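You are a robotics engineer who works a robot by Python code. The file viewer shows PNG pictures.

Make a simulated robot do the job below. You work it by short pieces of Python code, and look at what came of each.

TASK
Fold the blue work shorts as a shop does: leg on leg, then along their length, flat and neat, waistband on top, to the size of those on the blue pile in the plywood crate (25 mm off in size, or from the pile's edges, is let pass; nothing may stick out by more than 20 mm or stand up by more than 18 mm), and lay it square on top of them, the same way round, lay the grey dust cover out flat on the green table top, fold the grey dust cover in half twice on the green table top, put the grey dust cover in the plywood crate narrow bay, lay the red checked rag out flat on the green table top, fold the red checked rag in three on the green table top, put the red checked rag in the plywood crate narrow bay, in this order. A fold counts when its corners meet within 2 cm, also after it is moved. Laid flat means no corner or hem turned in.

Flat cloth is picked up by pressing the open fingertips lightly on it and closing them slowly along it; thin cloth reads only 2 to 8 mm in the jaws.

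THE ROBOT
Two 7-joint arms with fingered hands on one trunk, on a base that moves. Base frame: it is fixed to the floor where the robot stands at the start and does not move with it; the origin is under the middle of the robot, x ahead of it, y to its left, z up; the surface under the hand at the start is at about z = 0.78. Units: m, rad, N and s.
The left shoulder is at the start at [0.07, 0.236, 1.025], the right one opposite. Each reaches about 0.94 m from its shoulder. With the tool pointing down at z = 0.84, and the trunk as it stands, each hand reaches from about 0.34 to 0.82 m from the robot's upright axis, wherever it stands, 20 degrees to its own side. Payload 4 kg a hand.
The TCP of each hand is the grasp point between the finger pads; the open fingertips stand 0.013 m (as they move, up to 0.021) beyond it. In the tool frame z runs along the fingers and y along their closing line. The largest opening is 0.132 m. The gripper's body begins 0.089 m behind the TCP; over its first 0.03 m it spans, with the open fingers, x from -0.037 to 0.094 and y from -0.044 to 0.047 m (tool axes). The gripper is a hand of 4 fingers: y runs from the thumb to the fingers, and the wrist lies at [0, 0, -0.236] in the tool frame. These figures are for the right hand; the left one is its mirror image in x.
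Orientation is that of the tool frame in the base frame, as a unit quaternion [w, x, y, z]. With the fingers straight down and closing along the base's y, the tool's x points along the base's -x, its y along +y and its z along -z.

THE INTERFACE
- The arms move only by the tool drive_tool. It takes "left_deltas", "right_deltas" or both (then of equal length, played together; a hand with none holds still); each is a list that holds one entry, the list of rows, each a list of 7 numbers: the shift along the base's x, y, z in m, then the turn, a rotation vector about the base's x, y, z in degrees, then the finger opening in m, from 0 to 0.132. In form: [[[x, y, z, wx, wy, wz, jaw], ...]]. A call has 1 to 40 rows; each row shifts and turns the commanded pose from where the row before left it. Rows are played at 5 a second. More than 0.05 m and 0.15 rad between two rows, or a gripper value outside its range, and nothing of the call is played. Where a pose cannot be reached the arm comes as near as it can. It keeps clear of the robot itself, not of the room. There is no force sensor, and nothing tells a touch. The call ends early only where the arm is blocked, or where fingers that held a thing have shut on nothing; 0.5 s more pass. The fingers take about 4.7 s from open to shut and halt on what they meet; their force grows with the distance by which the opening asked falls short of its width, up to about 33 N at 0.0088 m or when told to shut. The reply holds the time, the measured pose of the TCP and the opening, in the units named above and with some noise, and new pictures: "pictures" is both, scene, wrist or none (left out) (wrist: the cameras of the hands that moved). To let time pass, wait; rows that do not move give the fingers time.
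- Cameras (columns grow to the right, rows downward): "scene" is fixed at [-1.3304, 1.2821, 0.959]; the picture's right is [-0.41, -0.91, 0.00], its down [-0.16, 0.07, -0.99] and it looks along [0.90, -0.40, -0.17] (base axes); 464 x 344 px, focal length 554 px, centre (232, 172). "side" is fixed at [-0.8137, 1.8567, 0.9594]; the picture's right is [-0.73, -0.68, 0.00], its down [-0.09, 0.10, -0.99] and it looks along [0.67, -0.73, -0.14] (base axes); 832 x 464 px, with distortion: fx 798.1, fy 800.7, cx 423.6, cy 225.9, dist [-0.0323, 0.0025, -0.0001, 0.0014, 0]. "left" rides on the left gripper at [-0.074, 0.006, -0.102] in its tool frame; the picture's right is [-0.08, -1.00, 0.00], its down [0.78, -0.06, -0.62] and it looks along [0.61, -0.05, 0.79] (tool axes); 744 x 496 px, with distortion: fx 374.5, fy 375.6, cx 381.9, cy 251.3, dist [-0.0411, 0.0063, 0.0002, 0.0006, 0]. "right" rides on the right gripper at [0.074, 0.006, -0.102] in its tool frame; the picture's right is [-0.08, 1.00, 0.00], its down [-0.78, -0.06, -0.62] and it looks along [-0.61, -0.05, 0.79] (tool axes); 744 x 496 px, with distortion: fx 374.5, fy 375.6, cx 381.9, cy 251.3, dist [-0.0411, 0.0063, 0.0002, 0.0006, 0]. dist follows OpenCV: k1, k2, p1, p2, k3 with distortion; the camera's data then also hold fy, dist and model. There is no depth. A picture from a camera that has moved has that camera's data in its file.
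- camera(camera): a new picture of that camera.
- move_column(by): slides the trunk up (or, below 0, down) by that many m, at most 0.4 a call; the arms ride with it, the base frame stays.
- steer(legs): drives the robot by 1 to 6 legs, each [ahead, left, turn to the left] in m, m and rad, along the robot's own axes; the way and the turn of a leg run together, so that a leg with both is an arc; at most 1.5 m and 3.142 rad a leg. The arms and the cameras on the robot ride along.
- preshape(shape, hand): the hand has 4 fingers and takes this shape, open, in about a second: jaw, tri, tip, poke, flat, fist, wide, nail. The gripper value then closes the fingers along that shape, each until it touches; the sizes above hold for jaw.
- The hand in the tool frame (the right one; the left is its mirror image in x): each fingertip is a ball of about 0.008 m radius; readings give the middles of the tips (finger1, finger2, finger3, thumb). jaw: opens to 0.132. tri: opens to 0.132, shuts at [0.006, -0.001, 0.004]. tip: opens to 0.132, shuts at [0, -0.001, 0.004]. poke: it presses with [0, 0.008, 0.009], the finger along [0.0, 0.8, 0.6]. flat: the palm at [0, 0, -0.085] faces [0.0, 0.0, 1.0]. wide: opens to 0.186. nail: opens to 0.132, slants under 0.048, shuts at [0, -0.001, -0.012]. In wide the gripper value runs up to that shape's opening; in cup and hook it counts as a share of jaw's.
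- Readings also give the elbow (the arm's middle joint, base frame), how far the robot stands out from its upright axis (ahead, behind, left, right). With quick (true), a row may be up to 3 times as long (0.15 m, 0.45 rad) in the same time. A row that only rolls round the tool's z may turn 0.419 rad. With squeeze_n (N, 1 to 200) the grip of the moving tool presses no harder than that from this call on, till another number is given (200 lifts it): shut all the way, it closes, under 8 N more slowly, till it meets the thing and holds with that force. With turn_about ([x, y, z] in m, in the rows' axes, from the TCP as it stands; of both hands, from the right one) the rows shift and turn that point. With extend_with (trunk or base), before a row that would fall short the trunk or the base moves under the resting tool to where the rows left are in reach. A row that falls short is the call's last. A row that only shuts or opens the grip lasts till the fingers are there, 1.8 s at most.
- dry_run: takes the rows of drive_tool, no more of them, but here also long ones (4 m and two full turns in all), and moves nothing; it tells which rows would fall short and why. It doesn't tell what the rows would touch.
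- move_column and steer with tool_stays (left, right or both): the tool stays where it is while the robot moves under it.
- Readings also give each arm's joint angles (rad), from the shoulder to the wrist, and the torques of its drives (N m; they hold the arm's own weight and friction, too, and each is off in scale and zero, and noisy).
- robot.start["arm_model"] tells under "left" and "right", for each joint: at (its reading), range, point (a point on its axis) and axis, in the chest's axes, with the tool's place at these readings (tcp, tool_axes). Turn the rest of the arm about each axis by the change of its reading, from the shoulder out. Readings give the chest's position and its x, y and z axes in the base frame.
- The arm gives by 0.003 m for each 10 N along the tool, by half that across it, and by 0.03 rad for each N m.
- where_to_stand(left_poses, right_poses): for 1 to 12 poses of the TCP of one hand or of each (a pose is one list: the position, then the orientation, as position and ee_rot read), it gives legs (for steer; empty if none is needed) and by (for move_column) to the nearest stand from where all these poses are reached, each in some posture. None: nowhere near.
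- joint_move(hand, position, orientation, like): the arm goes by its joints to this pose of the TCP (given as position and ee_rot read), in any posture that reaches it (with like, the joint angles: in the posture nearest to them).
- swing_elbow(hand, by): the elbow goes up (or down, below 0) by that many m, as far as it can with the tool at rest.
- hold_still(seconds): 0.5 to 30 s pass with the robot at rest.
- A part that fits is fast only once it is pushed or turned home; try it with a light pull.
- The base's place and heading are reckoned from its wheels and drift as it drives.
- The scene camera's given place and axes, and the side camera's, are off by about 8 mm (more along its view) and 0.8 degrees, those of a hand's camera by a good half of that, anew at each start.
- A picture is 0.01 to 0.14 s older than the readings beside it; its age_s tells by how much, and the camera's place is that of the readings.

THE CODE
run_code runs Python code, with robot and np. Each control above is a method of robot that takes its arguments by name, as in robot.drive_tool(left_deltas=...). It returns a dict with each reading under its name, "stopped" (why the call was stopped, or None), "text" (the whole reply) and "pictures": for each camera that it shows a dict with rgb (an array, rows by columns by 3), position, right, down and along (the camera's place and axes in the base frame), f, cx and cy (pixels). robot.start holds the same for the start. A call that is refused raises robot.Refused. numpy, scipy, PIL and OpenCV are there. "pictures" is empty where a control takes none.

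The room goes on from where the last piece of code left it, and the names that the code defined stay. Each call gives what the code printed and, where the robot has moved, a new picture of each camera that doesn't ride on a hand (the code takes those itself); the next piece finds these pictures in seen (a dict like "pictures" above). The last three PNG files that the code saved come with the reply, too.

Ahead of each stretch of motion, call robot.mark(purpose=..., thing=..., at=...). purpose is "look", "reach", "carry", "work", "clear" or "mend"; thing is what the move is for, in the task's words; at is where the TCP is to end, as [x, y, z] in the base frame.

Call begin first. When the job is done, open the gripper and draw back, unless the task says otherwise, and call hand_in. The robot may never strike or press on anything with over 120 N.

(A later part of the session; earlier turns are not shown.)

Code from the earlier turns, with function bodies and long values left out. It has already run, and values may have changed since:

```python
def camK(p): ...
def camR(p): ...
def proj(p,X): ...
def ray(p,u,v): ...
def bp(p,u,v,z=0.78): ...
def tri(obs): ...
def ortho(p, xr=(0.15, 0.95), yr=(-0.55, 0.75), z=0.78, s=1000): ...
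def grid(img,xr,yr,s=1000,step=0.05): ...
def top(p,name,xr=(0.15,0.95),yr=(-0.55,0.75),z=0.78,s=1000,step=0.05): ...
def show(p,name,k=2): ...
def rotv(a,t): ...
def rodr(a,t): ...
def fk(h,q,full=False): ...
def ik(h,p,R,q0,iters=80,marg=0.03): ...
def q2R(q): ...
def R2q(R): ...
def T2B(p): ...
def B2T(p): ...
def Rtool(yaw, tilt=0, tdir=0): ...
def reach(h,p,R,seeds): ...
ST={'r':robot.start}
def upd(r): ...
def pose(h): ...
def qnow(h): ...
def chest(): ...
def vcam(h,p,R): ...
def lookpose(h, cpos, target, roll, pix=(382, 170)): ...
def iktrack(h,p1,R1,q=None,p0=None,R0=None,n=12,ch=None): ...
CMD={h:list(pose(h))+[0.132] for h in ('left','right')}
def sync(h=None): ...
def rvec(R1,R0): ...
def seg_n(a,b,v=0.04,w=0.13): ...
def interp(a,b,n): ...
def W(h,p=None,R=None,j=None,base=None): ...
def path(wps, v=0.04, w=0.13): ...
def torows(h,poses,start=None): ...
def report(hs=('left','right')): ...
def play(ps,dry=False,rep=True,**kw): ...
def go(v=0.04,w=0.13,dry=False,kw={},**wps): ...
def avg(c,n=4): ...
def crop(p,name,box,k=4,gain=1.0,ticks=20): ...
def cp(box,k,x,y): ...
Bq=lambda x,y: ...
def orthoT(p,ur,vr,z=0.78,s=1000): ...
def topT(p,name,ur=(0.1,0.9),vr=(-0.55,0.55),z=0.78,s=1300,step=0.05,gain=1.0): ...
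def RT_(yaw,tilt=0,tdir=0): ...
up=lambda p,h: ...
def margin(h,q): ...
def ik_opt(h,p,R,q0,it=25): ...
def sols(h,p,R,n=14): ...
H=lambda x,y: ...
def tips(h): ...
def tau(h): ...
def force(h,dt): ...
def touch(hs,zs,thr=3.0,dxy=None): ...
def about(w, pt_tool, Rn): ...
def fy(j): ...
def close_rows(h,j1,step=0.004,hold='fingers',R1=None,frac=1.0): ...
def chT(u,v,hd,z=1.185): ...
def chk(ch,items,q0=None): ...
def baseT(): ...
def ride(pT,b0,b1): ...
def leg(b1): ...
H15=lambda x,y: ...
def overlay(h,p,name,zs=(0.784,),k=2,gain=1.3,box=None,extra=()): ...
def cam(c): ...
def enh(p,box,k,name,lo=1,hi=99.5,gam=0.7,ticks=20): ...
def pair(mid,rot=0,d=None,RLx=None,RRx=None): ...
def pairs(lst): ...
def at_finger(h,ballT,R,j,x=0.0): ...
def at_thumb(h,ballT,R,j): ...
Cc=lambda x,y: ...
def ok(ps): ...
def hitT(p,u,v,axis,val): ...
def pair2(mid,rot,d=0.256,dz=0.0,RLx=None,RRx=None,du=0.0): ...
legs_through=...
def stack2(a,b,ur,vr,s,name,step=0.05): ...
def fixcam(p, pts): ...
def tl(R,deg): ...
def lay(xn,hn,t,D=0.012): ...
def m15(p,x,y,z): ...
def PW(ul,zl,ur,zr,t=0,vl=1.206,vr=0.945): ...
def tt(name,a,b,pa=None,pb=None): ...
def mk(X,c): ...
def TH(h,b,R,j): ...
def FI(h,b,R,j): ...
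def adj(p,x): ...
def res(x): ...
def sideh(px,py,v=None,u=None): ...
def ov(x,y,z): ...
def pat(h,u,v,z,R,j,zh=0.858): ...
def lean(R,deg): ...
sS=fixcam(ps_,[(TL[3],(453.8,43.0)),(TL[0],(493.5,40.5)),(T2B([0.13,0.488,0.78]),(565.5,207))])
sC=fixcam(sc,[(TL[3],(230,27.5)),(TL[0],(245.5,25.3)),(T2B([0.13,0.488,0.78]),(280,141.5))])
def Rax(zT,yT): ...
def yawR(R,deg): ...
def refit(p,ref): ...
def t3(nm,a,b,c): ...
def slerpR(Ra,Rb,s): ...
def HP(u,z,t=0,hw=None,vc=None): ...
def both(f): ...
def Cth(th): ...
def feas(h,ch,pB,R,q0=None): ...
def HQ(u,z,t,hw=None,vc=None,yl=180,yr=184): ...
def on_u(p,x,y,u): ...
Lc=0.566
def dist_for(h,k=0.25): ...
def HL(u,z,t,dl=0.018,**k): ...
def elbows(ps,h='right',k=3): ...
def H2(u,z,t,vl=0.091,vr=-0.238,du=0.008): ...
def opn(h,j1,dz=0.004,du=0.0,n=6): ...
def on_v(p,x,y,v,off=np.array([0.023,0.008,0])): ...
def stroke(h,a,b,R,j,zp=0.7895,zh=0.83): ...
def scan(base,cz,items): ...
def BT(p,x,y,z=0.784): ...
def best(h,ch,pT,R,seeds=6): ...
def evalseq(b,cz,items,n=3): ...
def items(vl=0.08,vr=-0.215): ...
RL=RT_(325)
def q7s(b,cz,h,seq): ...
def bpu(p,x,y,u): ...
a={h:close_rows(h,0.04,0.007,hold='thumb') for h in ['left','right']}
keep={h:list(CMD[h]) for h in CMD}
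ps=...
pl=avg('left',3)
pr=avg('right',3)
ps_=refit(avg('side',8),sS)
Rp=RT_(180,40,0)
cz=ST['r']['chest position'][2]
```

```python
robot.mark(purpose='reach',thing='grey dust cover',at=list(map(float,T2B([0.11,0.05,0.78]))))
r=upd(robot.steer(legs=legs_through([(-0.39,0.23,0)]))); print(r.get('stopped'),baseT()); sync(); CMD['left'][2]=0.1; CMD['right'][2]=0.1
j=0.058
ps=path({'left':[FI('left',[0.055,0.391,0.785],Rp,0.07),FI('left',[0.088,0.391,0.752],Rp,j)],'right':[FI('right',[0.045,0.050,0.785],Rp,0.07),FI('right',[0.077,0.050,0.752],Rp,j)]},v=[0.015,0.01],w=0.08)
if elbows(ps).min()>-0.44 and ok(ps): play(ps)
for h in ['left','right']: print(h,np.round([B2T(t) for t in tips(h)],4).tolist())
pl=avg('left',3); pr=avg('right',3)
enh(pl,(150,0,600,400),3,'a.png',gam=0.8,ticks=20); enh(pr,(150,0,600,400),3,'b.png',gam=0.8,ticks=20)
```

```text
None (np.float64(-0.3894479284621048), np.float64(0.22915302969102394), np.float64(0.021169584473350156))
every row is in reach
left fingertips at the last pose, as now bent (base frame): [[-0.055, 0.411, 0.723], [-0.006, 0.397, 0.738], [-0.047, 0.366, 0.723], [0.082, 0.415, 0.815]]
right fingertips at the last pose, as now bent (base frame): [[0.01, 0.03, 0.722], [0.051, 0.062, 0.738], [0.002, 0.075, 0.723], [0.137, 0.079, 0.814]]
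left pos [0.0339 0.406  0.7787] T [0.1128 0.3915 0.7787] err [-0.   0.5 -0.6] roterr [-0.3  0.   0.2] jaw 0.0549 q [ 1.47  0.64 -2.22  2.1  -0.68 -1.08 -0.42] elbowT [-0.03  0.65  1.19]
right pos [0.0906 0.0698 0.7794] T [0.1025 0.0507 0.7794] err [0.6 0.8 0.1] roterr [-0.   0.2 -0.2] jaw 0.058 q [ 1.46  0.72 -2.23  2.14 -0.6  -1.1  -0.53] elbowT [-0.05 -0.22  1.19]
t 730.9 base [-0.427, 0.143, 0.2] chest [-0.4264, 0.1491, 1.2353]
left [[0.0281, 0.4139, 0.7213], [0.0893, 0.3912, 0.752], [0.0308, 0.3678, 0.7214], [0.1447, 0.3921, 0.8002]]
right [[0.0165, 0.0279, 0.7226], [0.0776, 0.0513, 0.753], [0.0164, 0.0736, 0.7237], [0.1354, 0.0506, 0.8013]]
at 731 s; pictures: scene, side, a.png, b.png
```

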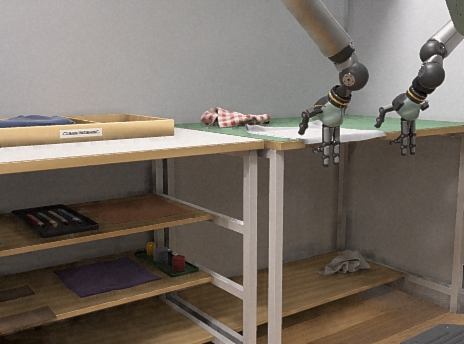

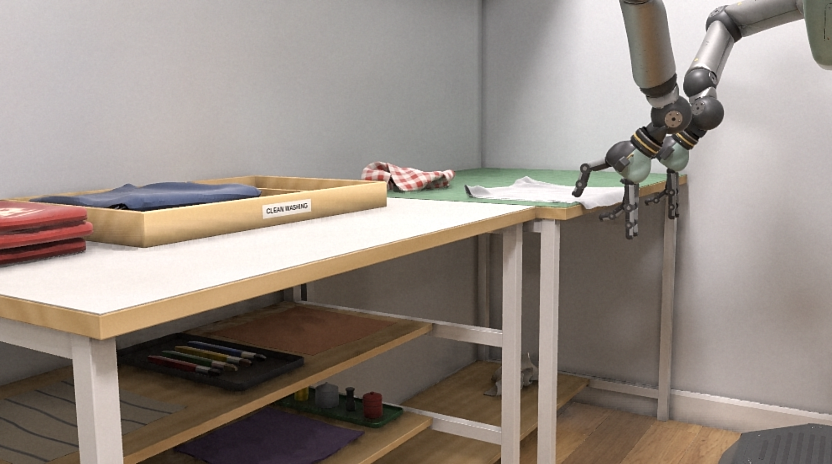

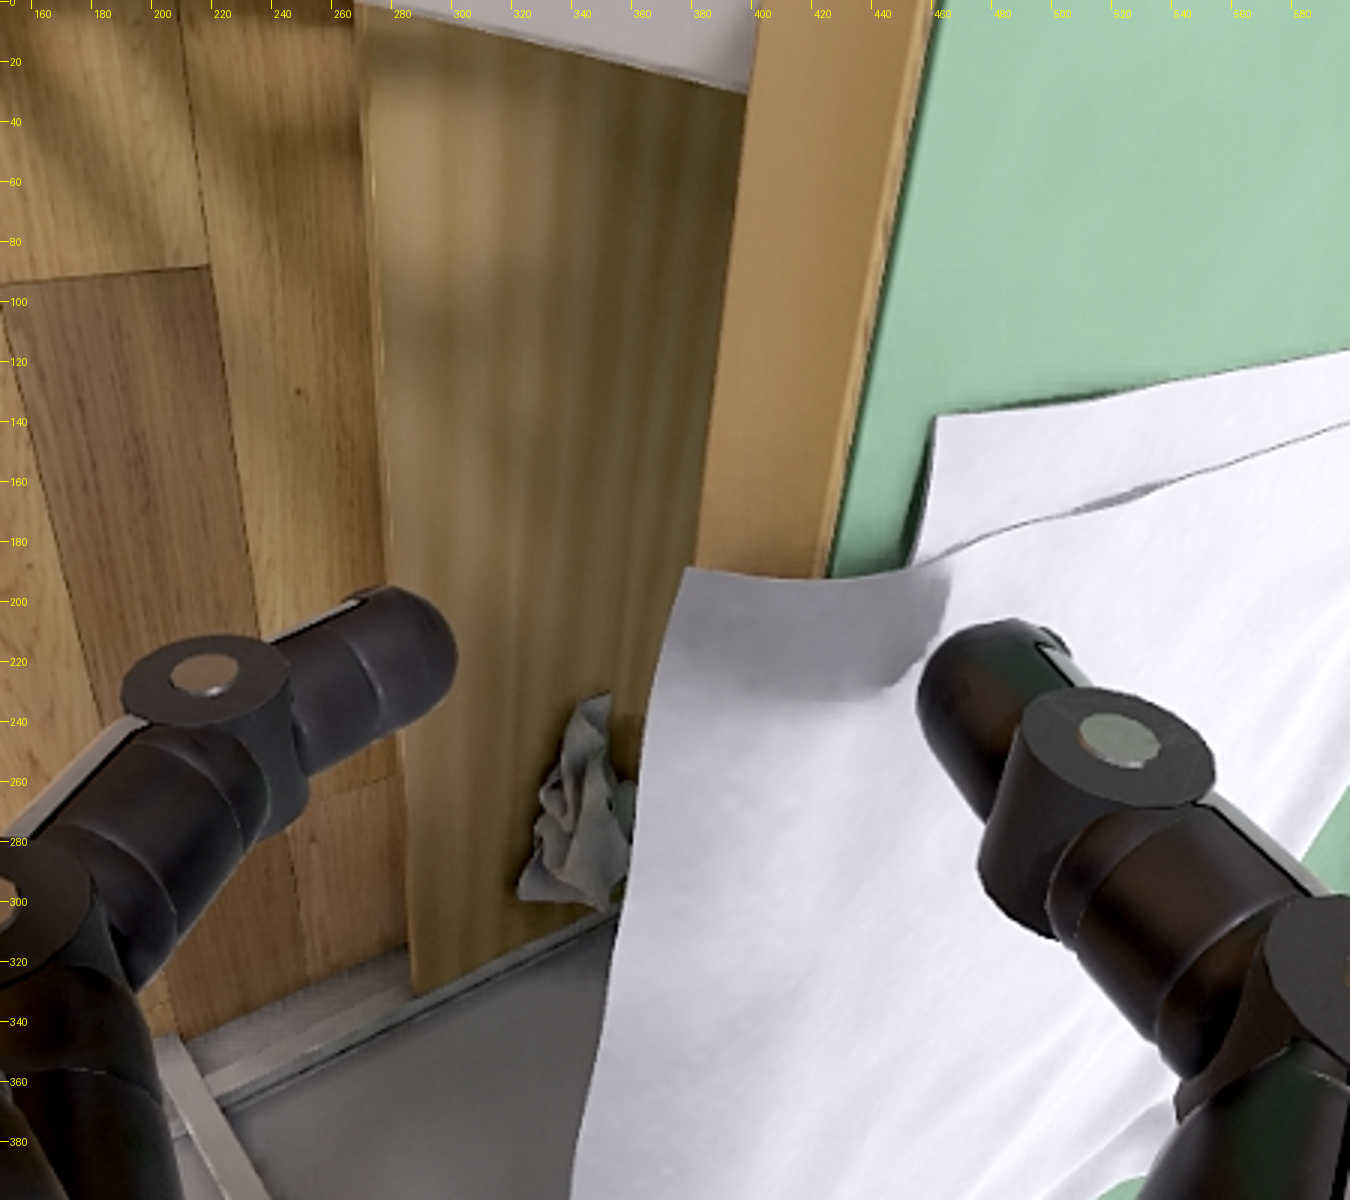

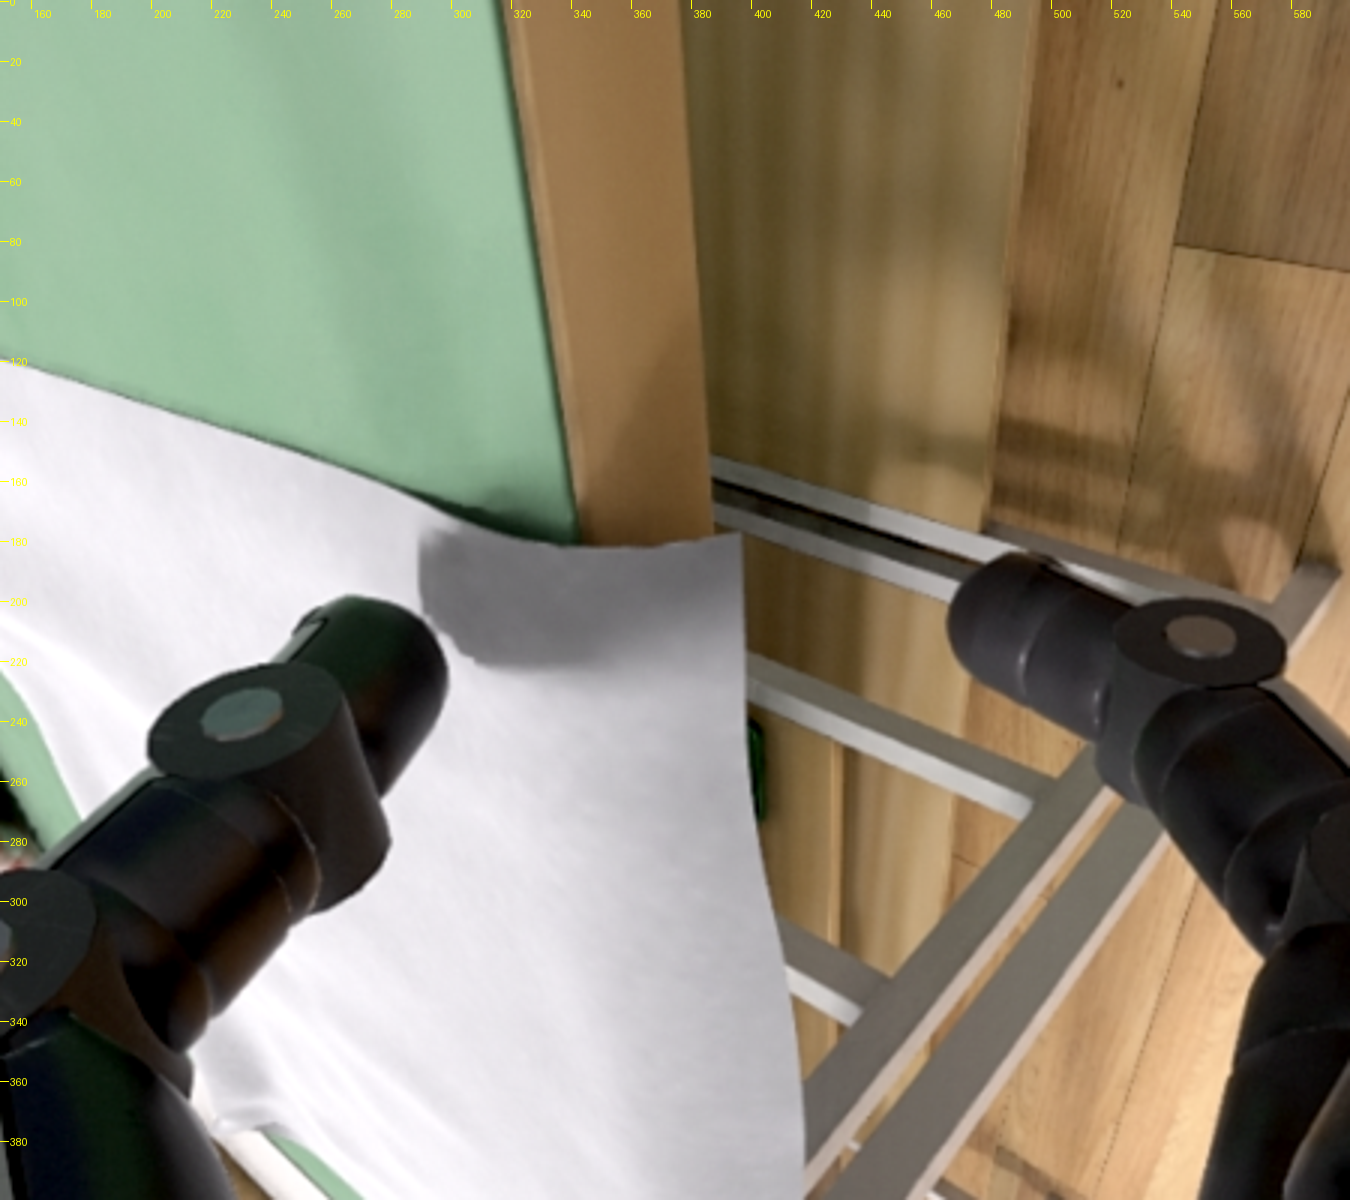

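```python
print('L top edge',BT(pl,426,188,0.779),BT(pl,445,80,0.779),'lower',BT(pl,382,185,0.755),'corner',BT(pl,378,189,0.766))
print('R top edge',BT(pr,342,178,0.779),BT(pr,328,80,0.779),'lower',BT(pr,387,172,0.755),'corner',BT(pr,397,178,0.766))
```

```text
L top edge [0.132 0.404 0.779] [0.132 0.439 0.779] lower [0.134 0.393 0.755] corner [0.122 0.4   0.766]
R top edge [0.119 0.038 0.779] [0.119 0.006 0.779] lower [0.12  0.046 0.755] corner [0.106 0.04  0.766]
at 731 s; pictures: none, as the robot has not moved
```

```python
t0={h:tau(h) for h in ['left','right']}
ps=path({'left':[FI('left',[0.118,0.390,0.750],Rp,j),FI('left',[0.1235,0.390,0.751],Rp,j),FI('left',[0.1235,0.390,0.778],Rp,j),FI('left',[0.1235,0.390,0.786],Rp,j)],
         'right':[FI('right',[0.105,0.050,0.750],Rp,j),FI('right',[0.1105,0.050,0.751],Rp,j),FI('right',[0.1105,0.050,0.778],Rp,j),FI('right',[0.1105,0.050,0.786],Rp,j)]},v=[0.008,0.003,0.005,0.005],w=0.08)
if ok(ps): play(ps)
for h in ['left','right']: print(h,np.round([B2T(t) for t in tips(h)],4)[[1,3]].tolist(),np.round(force(h,tau(h)-t0[h]),1))
pl=avg('left',3); pr=avg('right',3)
enh(pl,(150,0,600,400),3,'a.png',gam=0.8,ticks=20); enh(pr,(150,0,600,400),3,'b.png',gam=0.8,ticks=20)
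```

```text
every row is in reach
left fingertips at the last pose, as now bent (base frame): [[-0.018, 0.417, 0.756], [0.046, 0.406, 0.787], [-0.006, 0.372, 0.756], [0.1, 0.417, 0.834]]
right fingertips at the last pose, as now bent (base frame): [[0.043, 0.037, 0.756], [0.1, 0.071, 0.786], [0.035, 0.082, 0.757], [0.155, 0.082, 0.836]]
left pos [0.0688 0.4123 0.8128] T [0.1483 0.3908 0.8128] err [-0.2  0.8 -0.5] roterr [-0.3  0.   0.1] jaw 0.0572 q [ 1.5   0.68 -2.08  2.08 -0.83 -0.98 -0.4 ] elbowT [-0.04  0.66  1.2 ]
right pos [0.1237 0.0763 0.8134] T [0.1363 0.0506 0.8134] err [0.9 0.8 0.1] roterr [-0.   0.2 -0.2] jaw 0.058 q [ 1.48  0.76 -2.07  2.13 -0.8  -1.   -0.48] elbowT [-0.06 -0.22  1.19]
t 734.2 base [-0.427, 0.143, 0.2] chest [-0.426, 0.1492, 1.2336]
left [[0.1224, 0.391, 0.7854], [0.1802, 0.3914, 0.8343]] [-2.6  1.2  1. ]
right [[0.112, 0.0507, 0.7851], [0.1691, 0.0505, 0.8353]] [-0.8  0.8 -1. ]
at 734 s; pictures: scene, side, a.png, b.png
```

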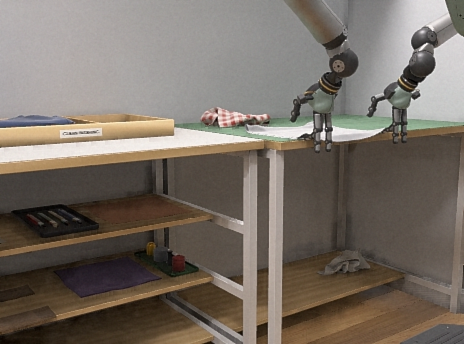

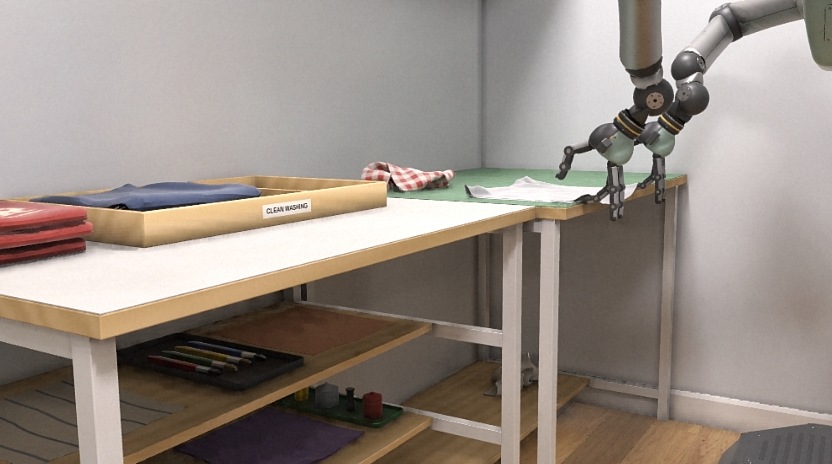

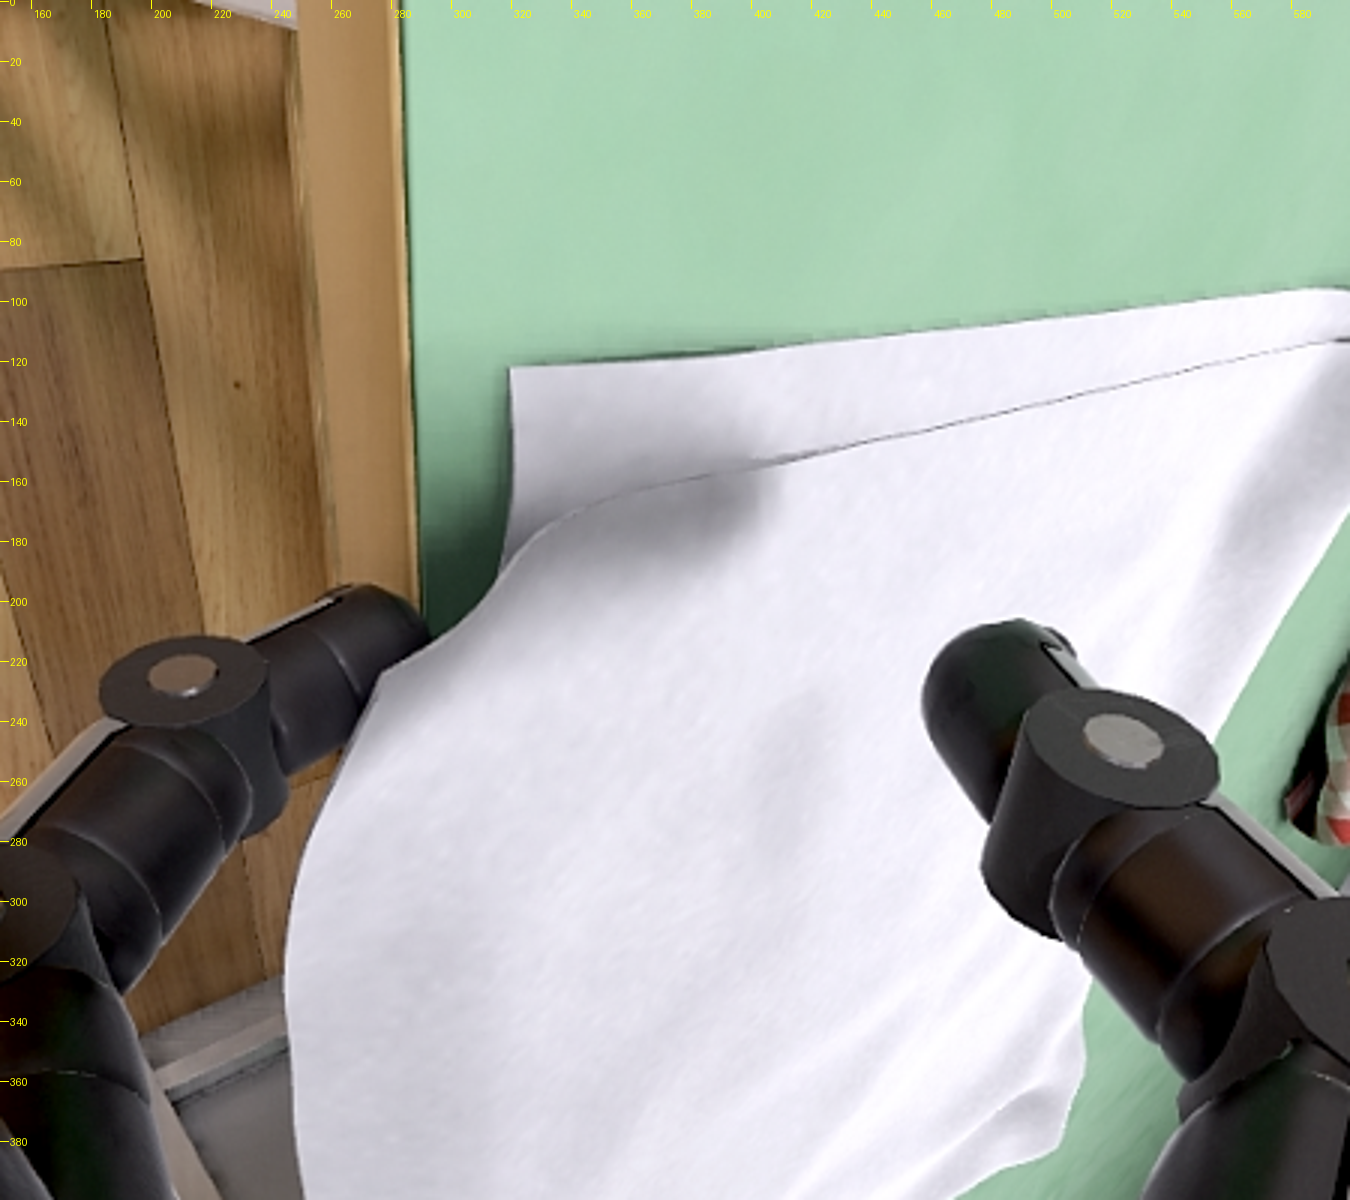

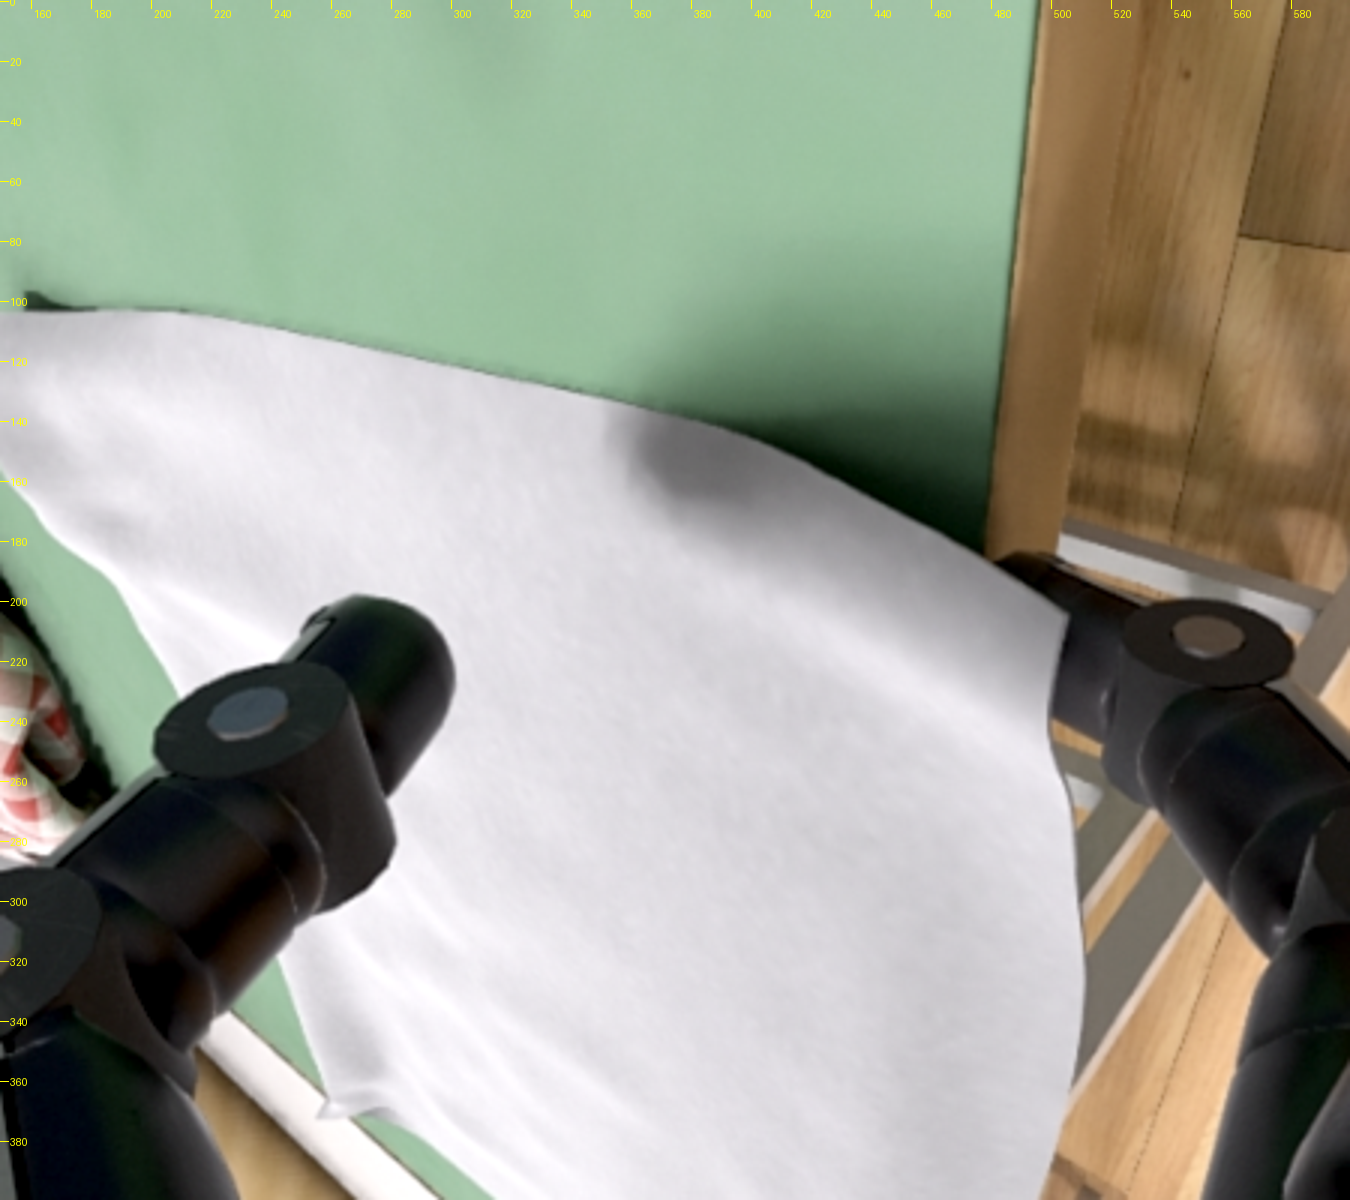

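```python
ps=path({'left':[FI('left',[0.1245,0.382,0.786],Rp,j)],'right':[FI('right',[0.112,0.053,0.786],Rp,j)]},v=0.003)
keep={h:list(CMD[h]) for h in CMD}
for h in ps:
    CMD[h]=list(ps[h][-1]); c=close_rows(h,0.0,0.005,hold='fingers'); ps[h]=ps[h]+c+[c[-1]]*2; CMD[h]=keep[h]
play(ps)
for h in ['left','right']: print(h,np.round([B2T(t) for t in tips(h)],4)[[1,3]].tolist(),np.round(force(h,tau(h)-t0[h]),1))
pl=avg('left',3); pr=avg('right',3)
enh(pl,(250,100,520,340),4,'a.png',gam=0.8,ticks=20); enh(pr,(250,100,520,340),4,'b.png',gam=0.8,ticks=20)
```

```text
left pos [0.0497 0.3991 0.7936] T [0.1269 0.3816 0.7936] err [-0.  -0.4 -1.1] roterr [-0.3  0.1  0.1] jaw 0.0 q [ 1.44  0.65 -2.09  2.09 -0.82 -1.05 -0.38] elbowT [-0.03  0.65  1.18]
right pos [0.1023 0.0748 0.7938] T [0.115  0.0533 0.7938] err [ 0.4  0.4 -0.9] roterr [-0.   0.2 -0.1] jaw 0.0 q [ 1.43  0.75 -2.11  2.14 -0.72 -1.07 -0.51] elbowT [-0.06 -0.22  1.18]
t 738.1 base [-0.427, 0.143, 0.2] chest [-0.4262, 0.1491, 1.2336]
left [[0.1249, 0.3814, 0.7831], [0.1378, 0.3815, 0.7964]] [-1.6  0.7  0.7]
right [[0.1139, 0.0528, 0.7842], [0.1268, 0.0528, 0.7961]] [ 0.8  1.6 -2.4]
at 738 s; pictures: scene, side, a.png, b.png
```

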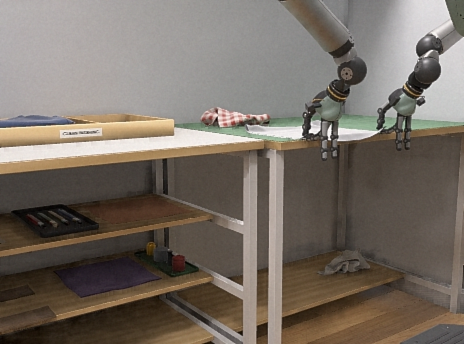

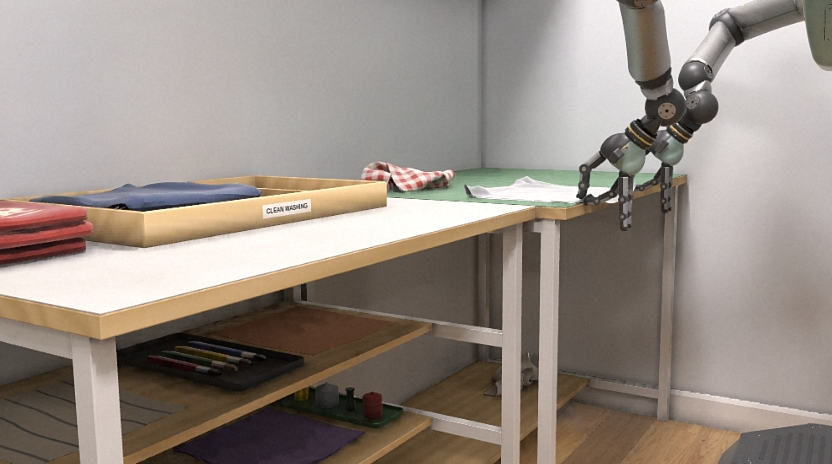

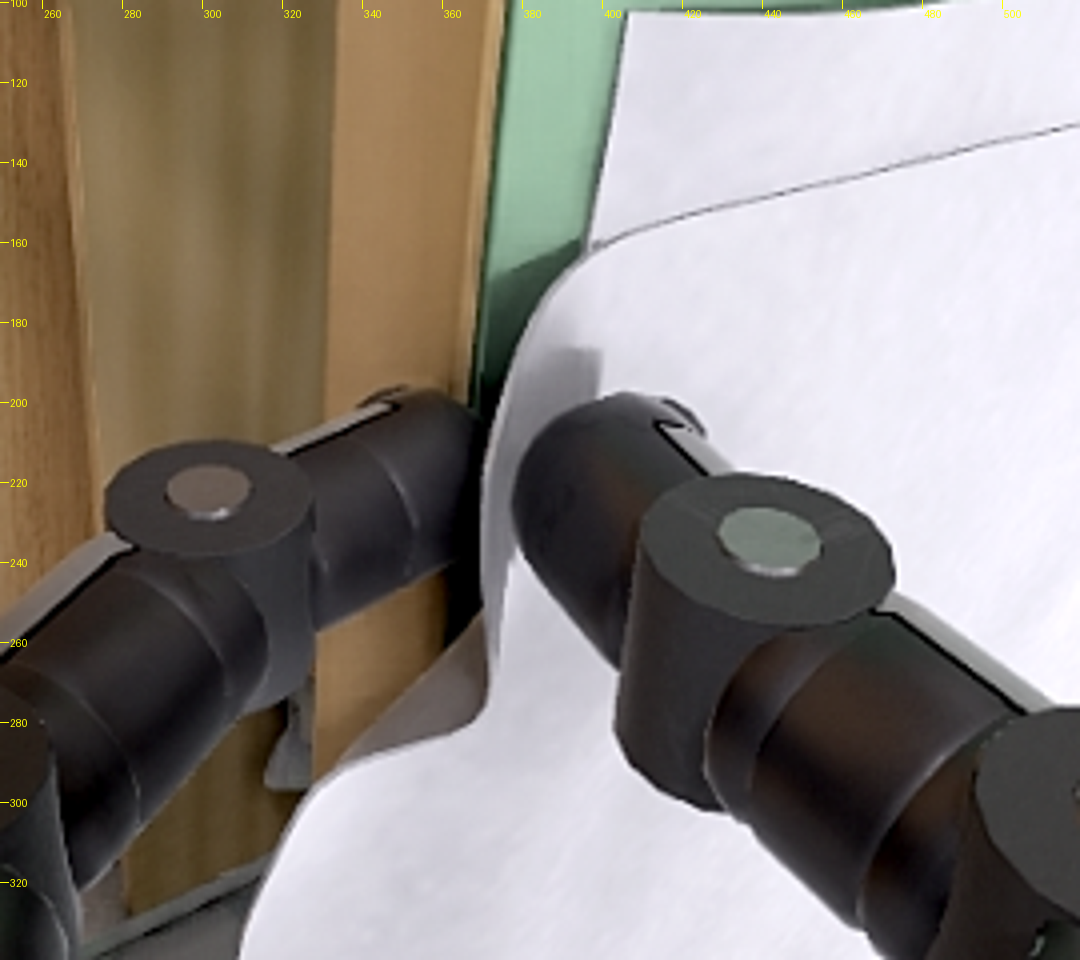

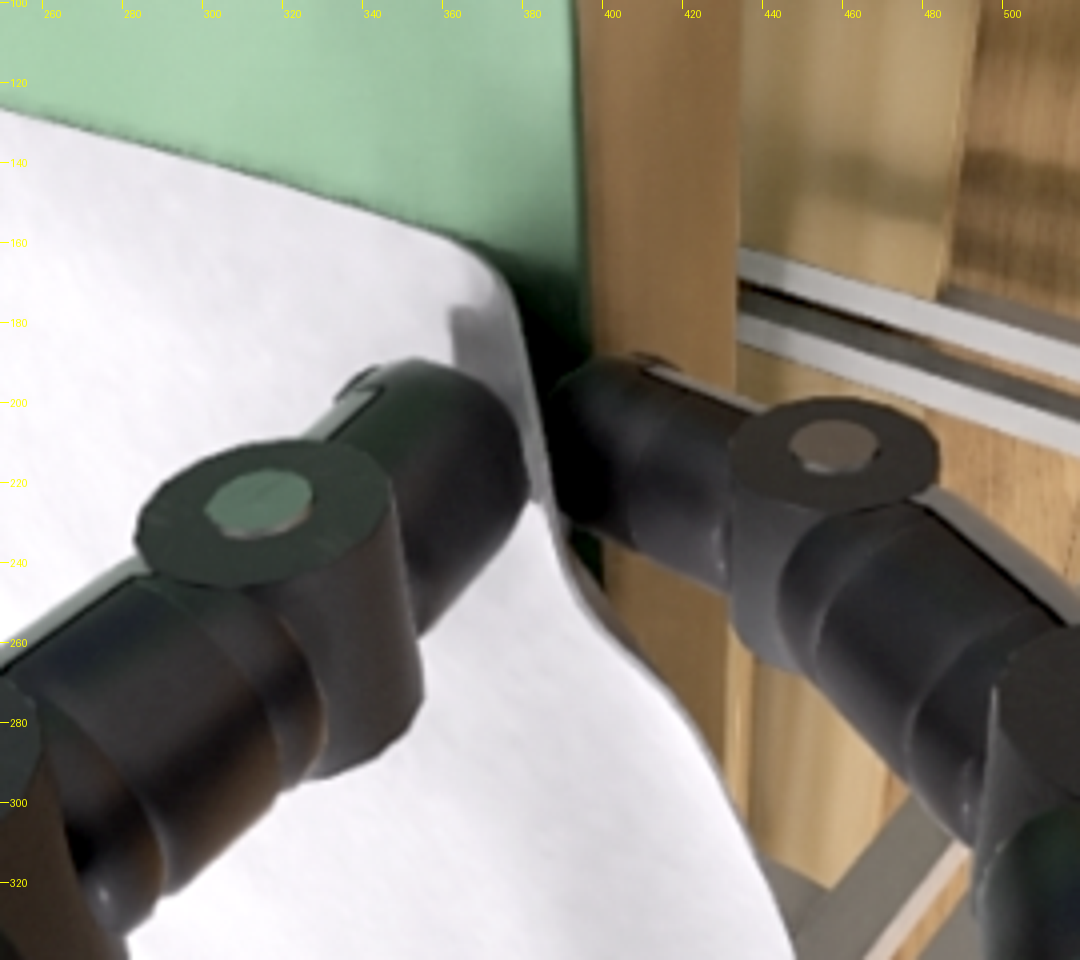

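```python
cz=ST['r']['chest position'][2]; b=baseT()
def two(u,z,t,vl=0.383,vr=0.05,du=0.012):
    R=RT_(180,t,0) if t>=0 else RT_(180,-t,180)
    return ([u+du/2,vl,z],R),([u-du/2,vr,z],R)
seq=[two(0.12,0.85,38),two(0.13,1.0,30),two(0.12,1.2,35),two(0.09,1.37,50),two(0.07,1.15,25),two(0.25,1.08,20),two(0.36,1.03,30),two(0.42,1.0,40),two(0.3,0.92,30),two(0.2,0.84,35),two(0.115,0.797,40)]
for bb in [b,(-0.33,0.22,0)]:
    scan(bb,cz,{'left':[s[0] for s in seq],'right':[s[1] for s in seq]})
print('Lc',Lc)
```

```text
(np.float64(-0.3887223973660071), np.float64(0.22972189226546105), np.float64(0.02678780885524823)) 1.2336 
    l ['0.000/0.33', '0.000/0.26', '0.000/0.24', '0.000/0.07', '0.000/0.21', '0.000/0.35', '0.000/0.42', '0.000/0.52', '0.000/0.44', '0.000/0.49', '0.000/0.41']
    r ['0.000/0.28/-0.23', '0.000/0.20/-0.21', '0.000/0.21/-0.21', '0.000/0.04/-0.21', '0.000/0.16/-0.22', '0.000/0.34/-0.15', '0.000/0.42/-0.13', '0.000/0.52/-0.13', '0.000/0.44/-0.17', '0.000/0.50/-0.22', '0.000/0.35/-0.26']
(-0.33, 0.22, 0) 1.2336 
    l ['0.000/0.17', '0.000/0.05', '0.000/0.12', '0.012/0.03', '0.002/0.03', '0.000/0.32', '0.000/0.40', '0.000/0.49', '0.000/0.41', '0.000/0.42', '0.000/0.26']
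    r ['0.000/0.13/-0.17', '0.003/0.03/-0.22', '0.000/0.08/-0.23', '0.020/0.03/-0.23', '0.009/0.03/-0.23', '0.000/0.32/-0.18', '0.000/0.40/-0.17', '0.000/0.48/-0.17', '0.000/0.41/-0.20', '0.000/0.38/-0.22', '0.000/0.22/-0.27']
Lc 0.566
at 738 s; pictures: none, as the robot has not moved
```

```python
def TW(*a,**k):
    l,r=two(*a,**k); return (T2B(l[0]),l[1],0.0),(T2B(r[0]),r[1],0.0)
def mk(seq,v,w=0.1):
    ww=[TW(*s) if not isinstance(s[0],tuple) else s for s in seq]
    return path({'left':[a for a,b in ww],'right':[b for a,b in ww]},v=v,w=w)
robot.mark(purpose='mend',thing='grey dust cover',at=list(map(float,T2B([0.08,0.05,1.37]))))
ps=mk([(0.122,0.82,40,0.382,0.052),(0.15,1.0,32),(0.16,1.2,35),(0.135,1.35,47),(0.09,1.37,47)],[0.008,0.022,0.025,0.02,0.01])
print(len(ps['left']))
if ok(ps): play(ps)
upd(robot.hold_still(seconds=1.0))
ps_=refit(avg('side',4),sS); enh(ps_,(540,0,740,240),4,'a.png',gam=0.8,ticks=20)
pc_=refit(avg('scene',6),sC); enh(pc_,(270,0,430,170),6,'c.png',gam=1.0,ticks=10)
```

```text
35
every row is in reach
left fingertips at the last pose, as now bent (base frame): [[-0.061, 0.401, 1.303], [0.018, 0.393, 1.358], [-0.048, 0.356, 1.303], [0.029, 0.395, 1.373]]
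right fingertips at the last pose, as now bent (base frame): [[0.007, 0.029, 1.303], [0.074, 0.065, 1.36], [-0.004, 0.073, 1.303], [0.084, 0.067, 1.374]]
left pos [0.0186 0.3942 1.369 ] T [0.0955 0.3829 1.369 ] err [-0.5 -0.2 -1. ] roterr [ 0.2 -0.1 -0.1] jaw 0.0 q [ 2.88  0.63 -1.84  2.07 -1.4   0.35 -0.15] elbowT [-0.24  0.64  1.52]
right pos [0.0733 0.0661 1.37  ] T [0.0848 0.0505 1.37  ] err [0.7 0.6 0. ] roterr [0.1 0.  0.1] jaw 0.0 q [ 2.92  0.7  -1.87  2.11 -1.41  0.37 -0.19] elbowT [-0.25 -0.21  1.51]
t 745.6 base [-0.427, 0.143, 0.2] chest [-0.4284, 0.1486, 1.2341]
at 748 s; pictures: scene, side, a.png, c.png
```

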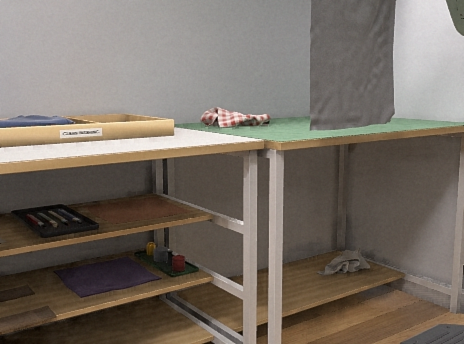

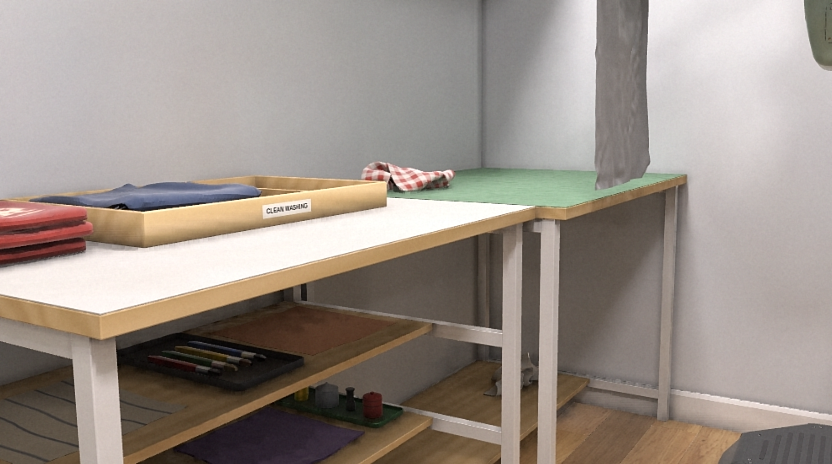

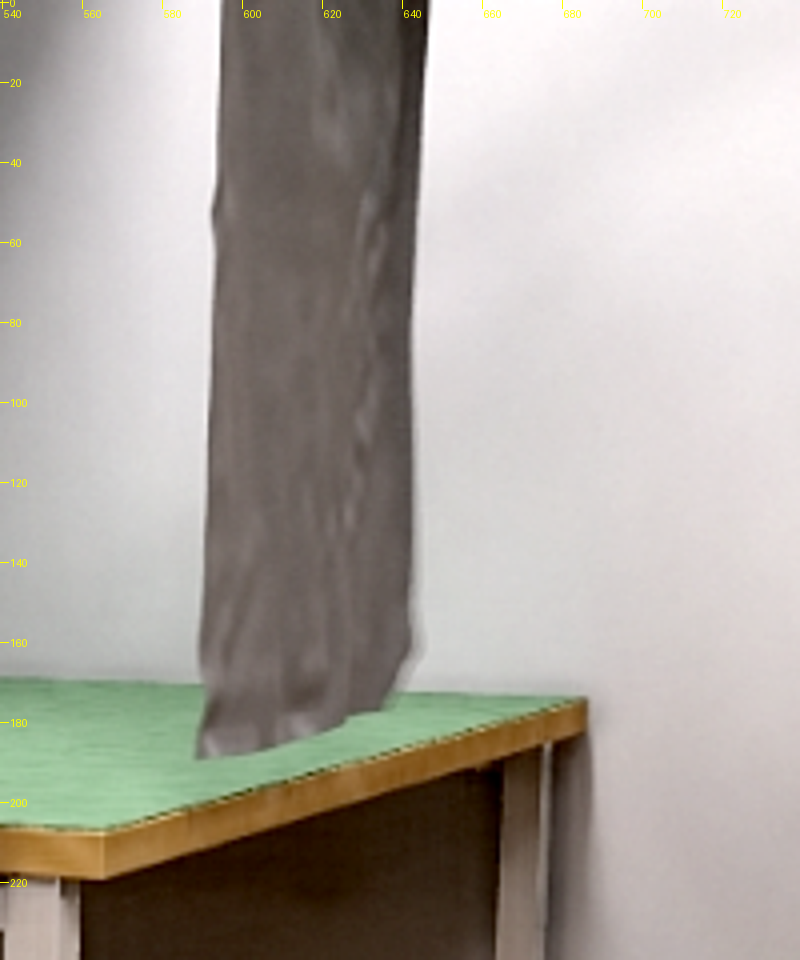

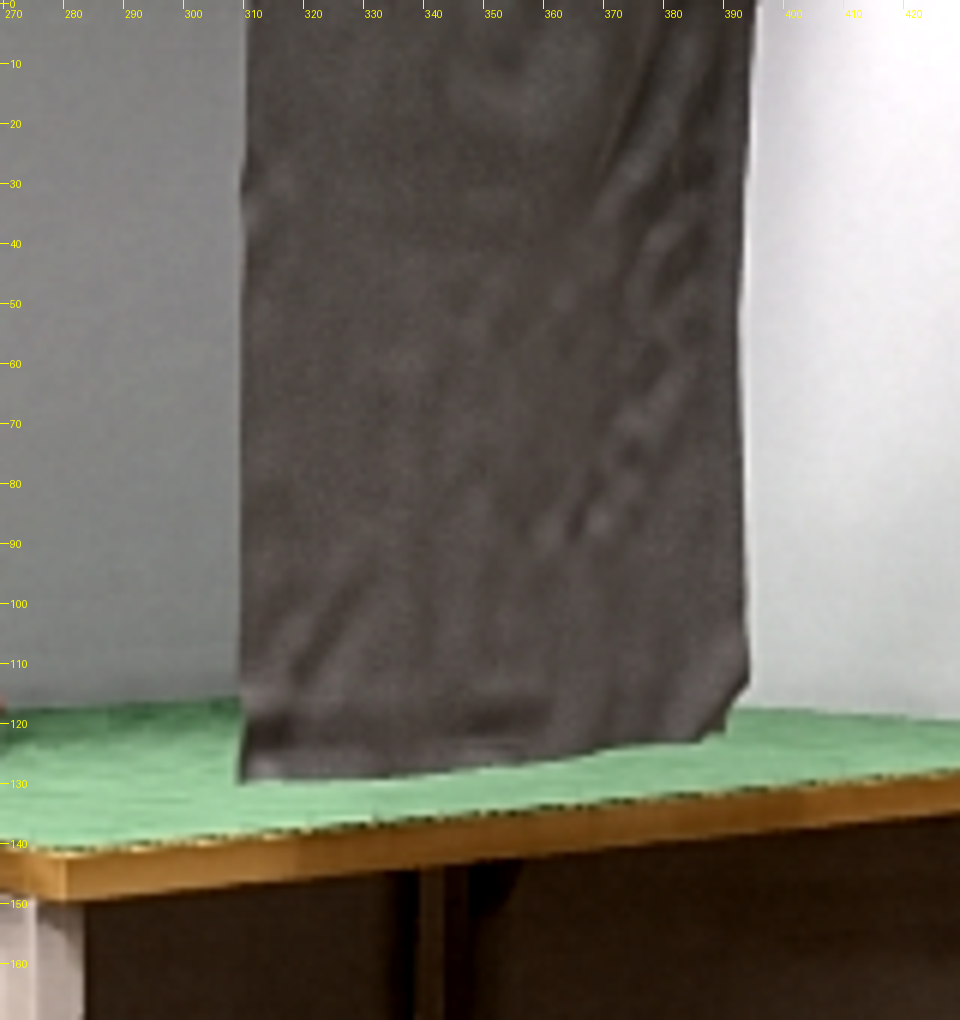

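```python
robot.mark(purpose='work',thing='grey dust cover',at=list(map(float,T2B([0.37,0.05,1.13]))))
ps=mk([(0.07,1.33,40),(0.068,1.17,25),(0.16,1.12,22),(0.28,1.11,28),(0.37,1.13,35)],[0.012,0.02,0.016,0.016,0.012])
print(len(ps['left']))
if ok(ps): play(ps)
ps_=refit(avg('side',4),sS); enh(ps_,(460,30,680,260),5,'a.png',gam=0.8,ticks=20)
pc_=refit(avg('scene',6),sC); enh(pc_,(240,20,410,180),6,'c.png',gam=1.0,ticks=10)
```

```text
36
every row is in reach
left fingertips at the last pose, as now bent (base frame): [[0.228, 0.459, 1.081], [0.291, 0.448, 1.119], [0.226, 0.411, 1.079], [0.304, 0.45, 1.131]]
right fingertips at the last pose, as now bent (base frame): [[0.292, 0.086, 1.082], [0.346, 0.12, 1.12], [0.283, 0.131, 1.082], [0.359, 0.123, 1.132]]
left pos [0.2939 0.4489 1.129 ] T [0.3762 0.3826 1.129 ] err [ 0.2 -0.4 -1. ] roterr [ 0.2 -0.3  0.2] jaw 0.0 q [ 2.19  0.32 -2.19  1.34 -0.97  0.13 -0.52] elbowT [-0.04  0.55  1.41]
right pos [0.3478 0.121  1.1297] T [0.3648 0.0505 1.1297] err [ 0.7  0.6 -0.3] roterr [-0.1 -0.2  0.1] jaw 0.0 q [ 2.22  0.4  -2.2   1.41 -0.97  0.11 -0.53] elbowT [-0.05 -0.12  1.42]
t 755.6 base [-0.427, 0.143, 0.2] chest [-0.425, 0.1491, 1.234]
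at 757 s; pictures: scene, side, a.png, c.png
```

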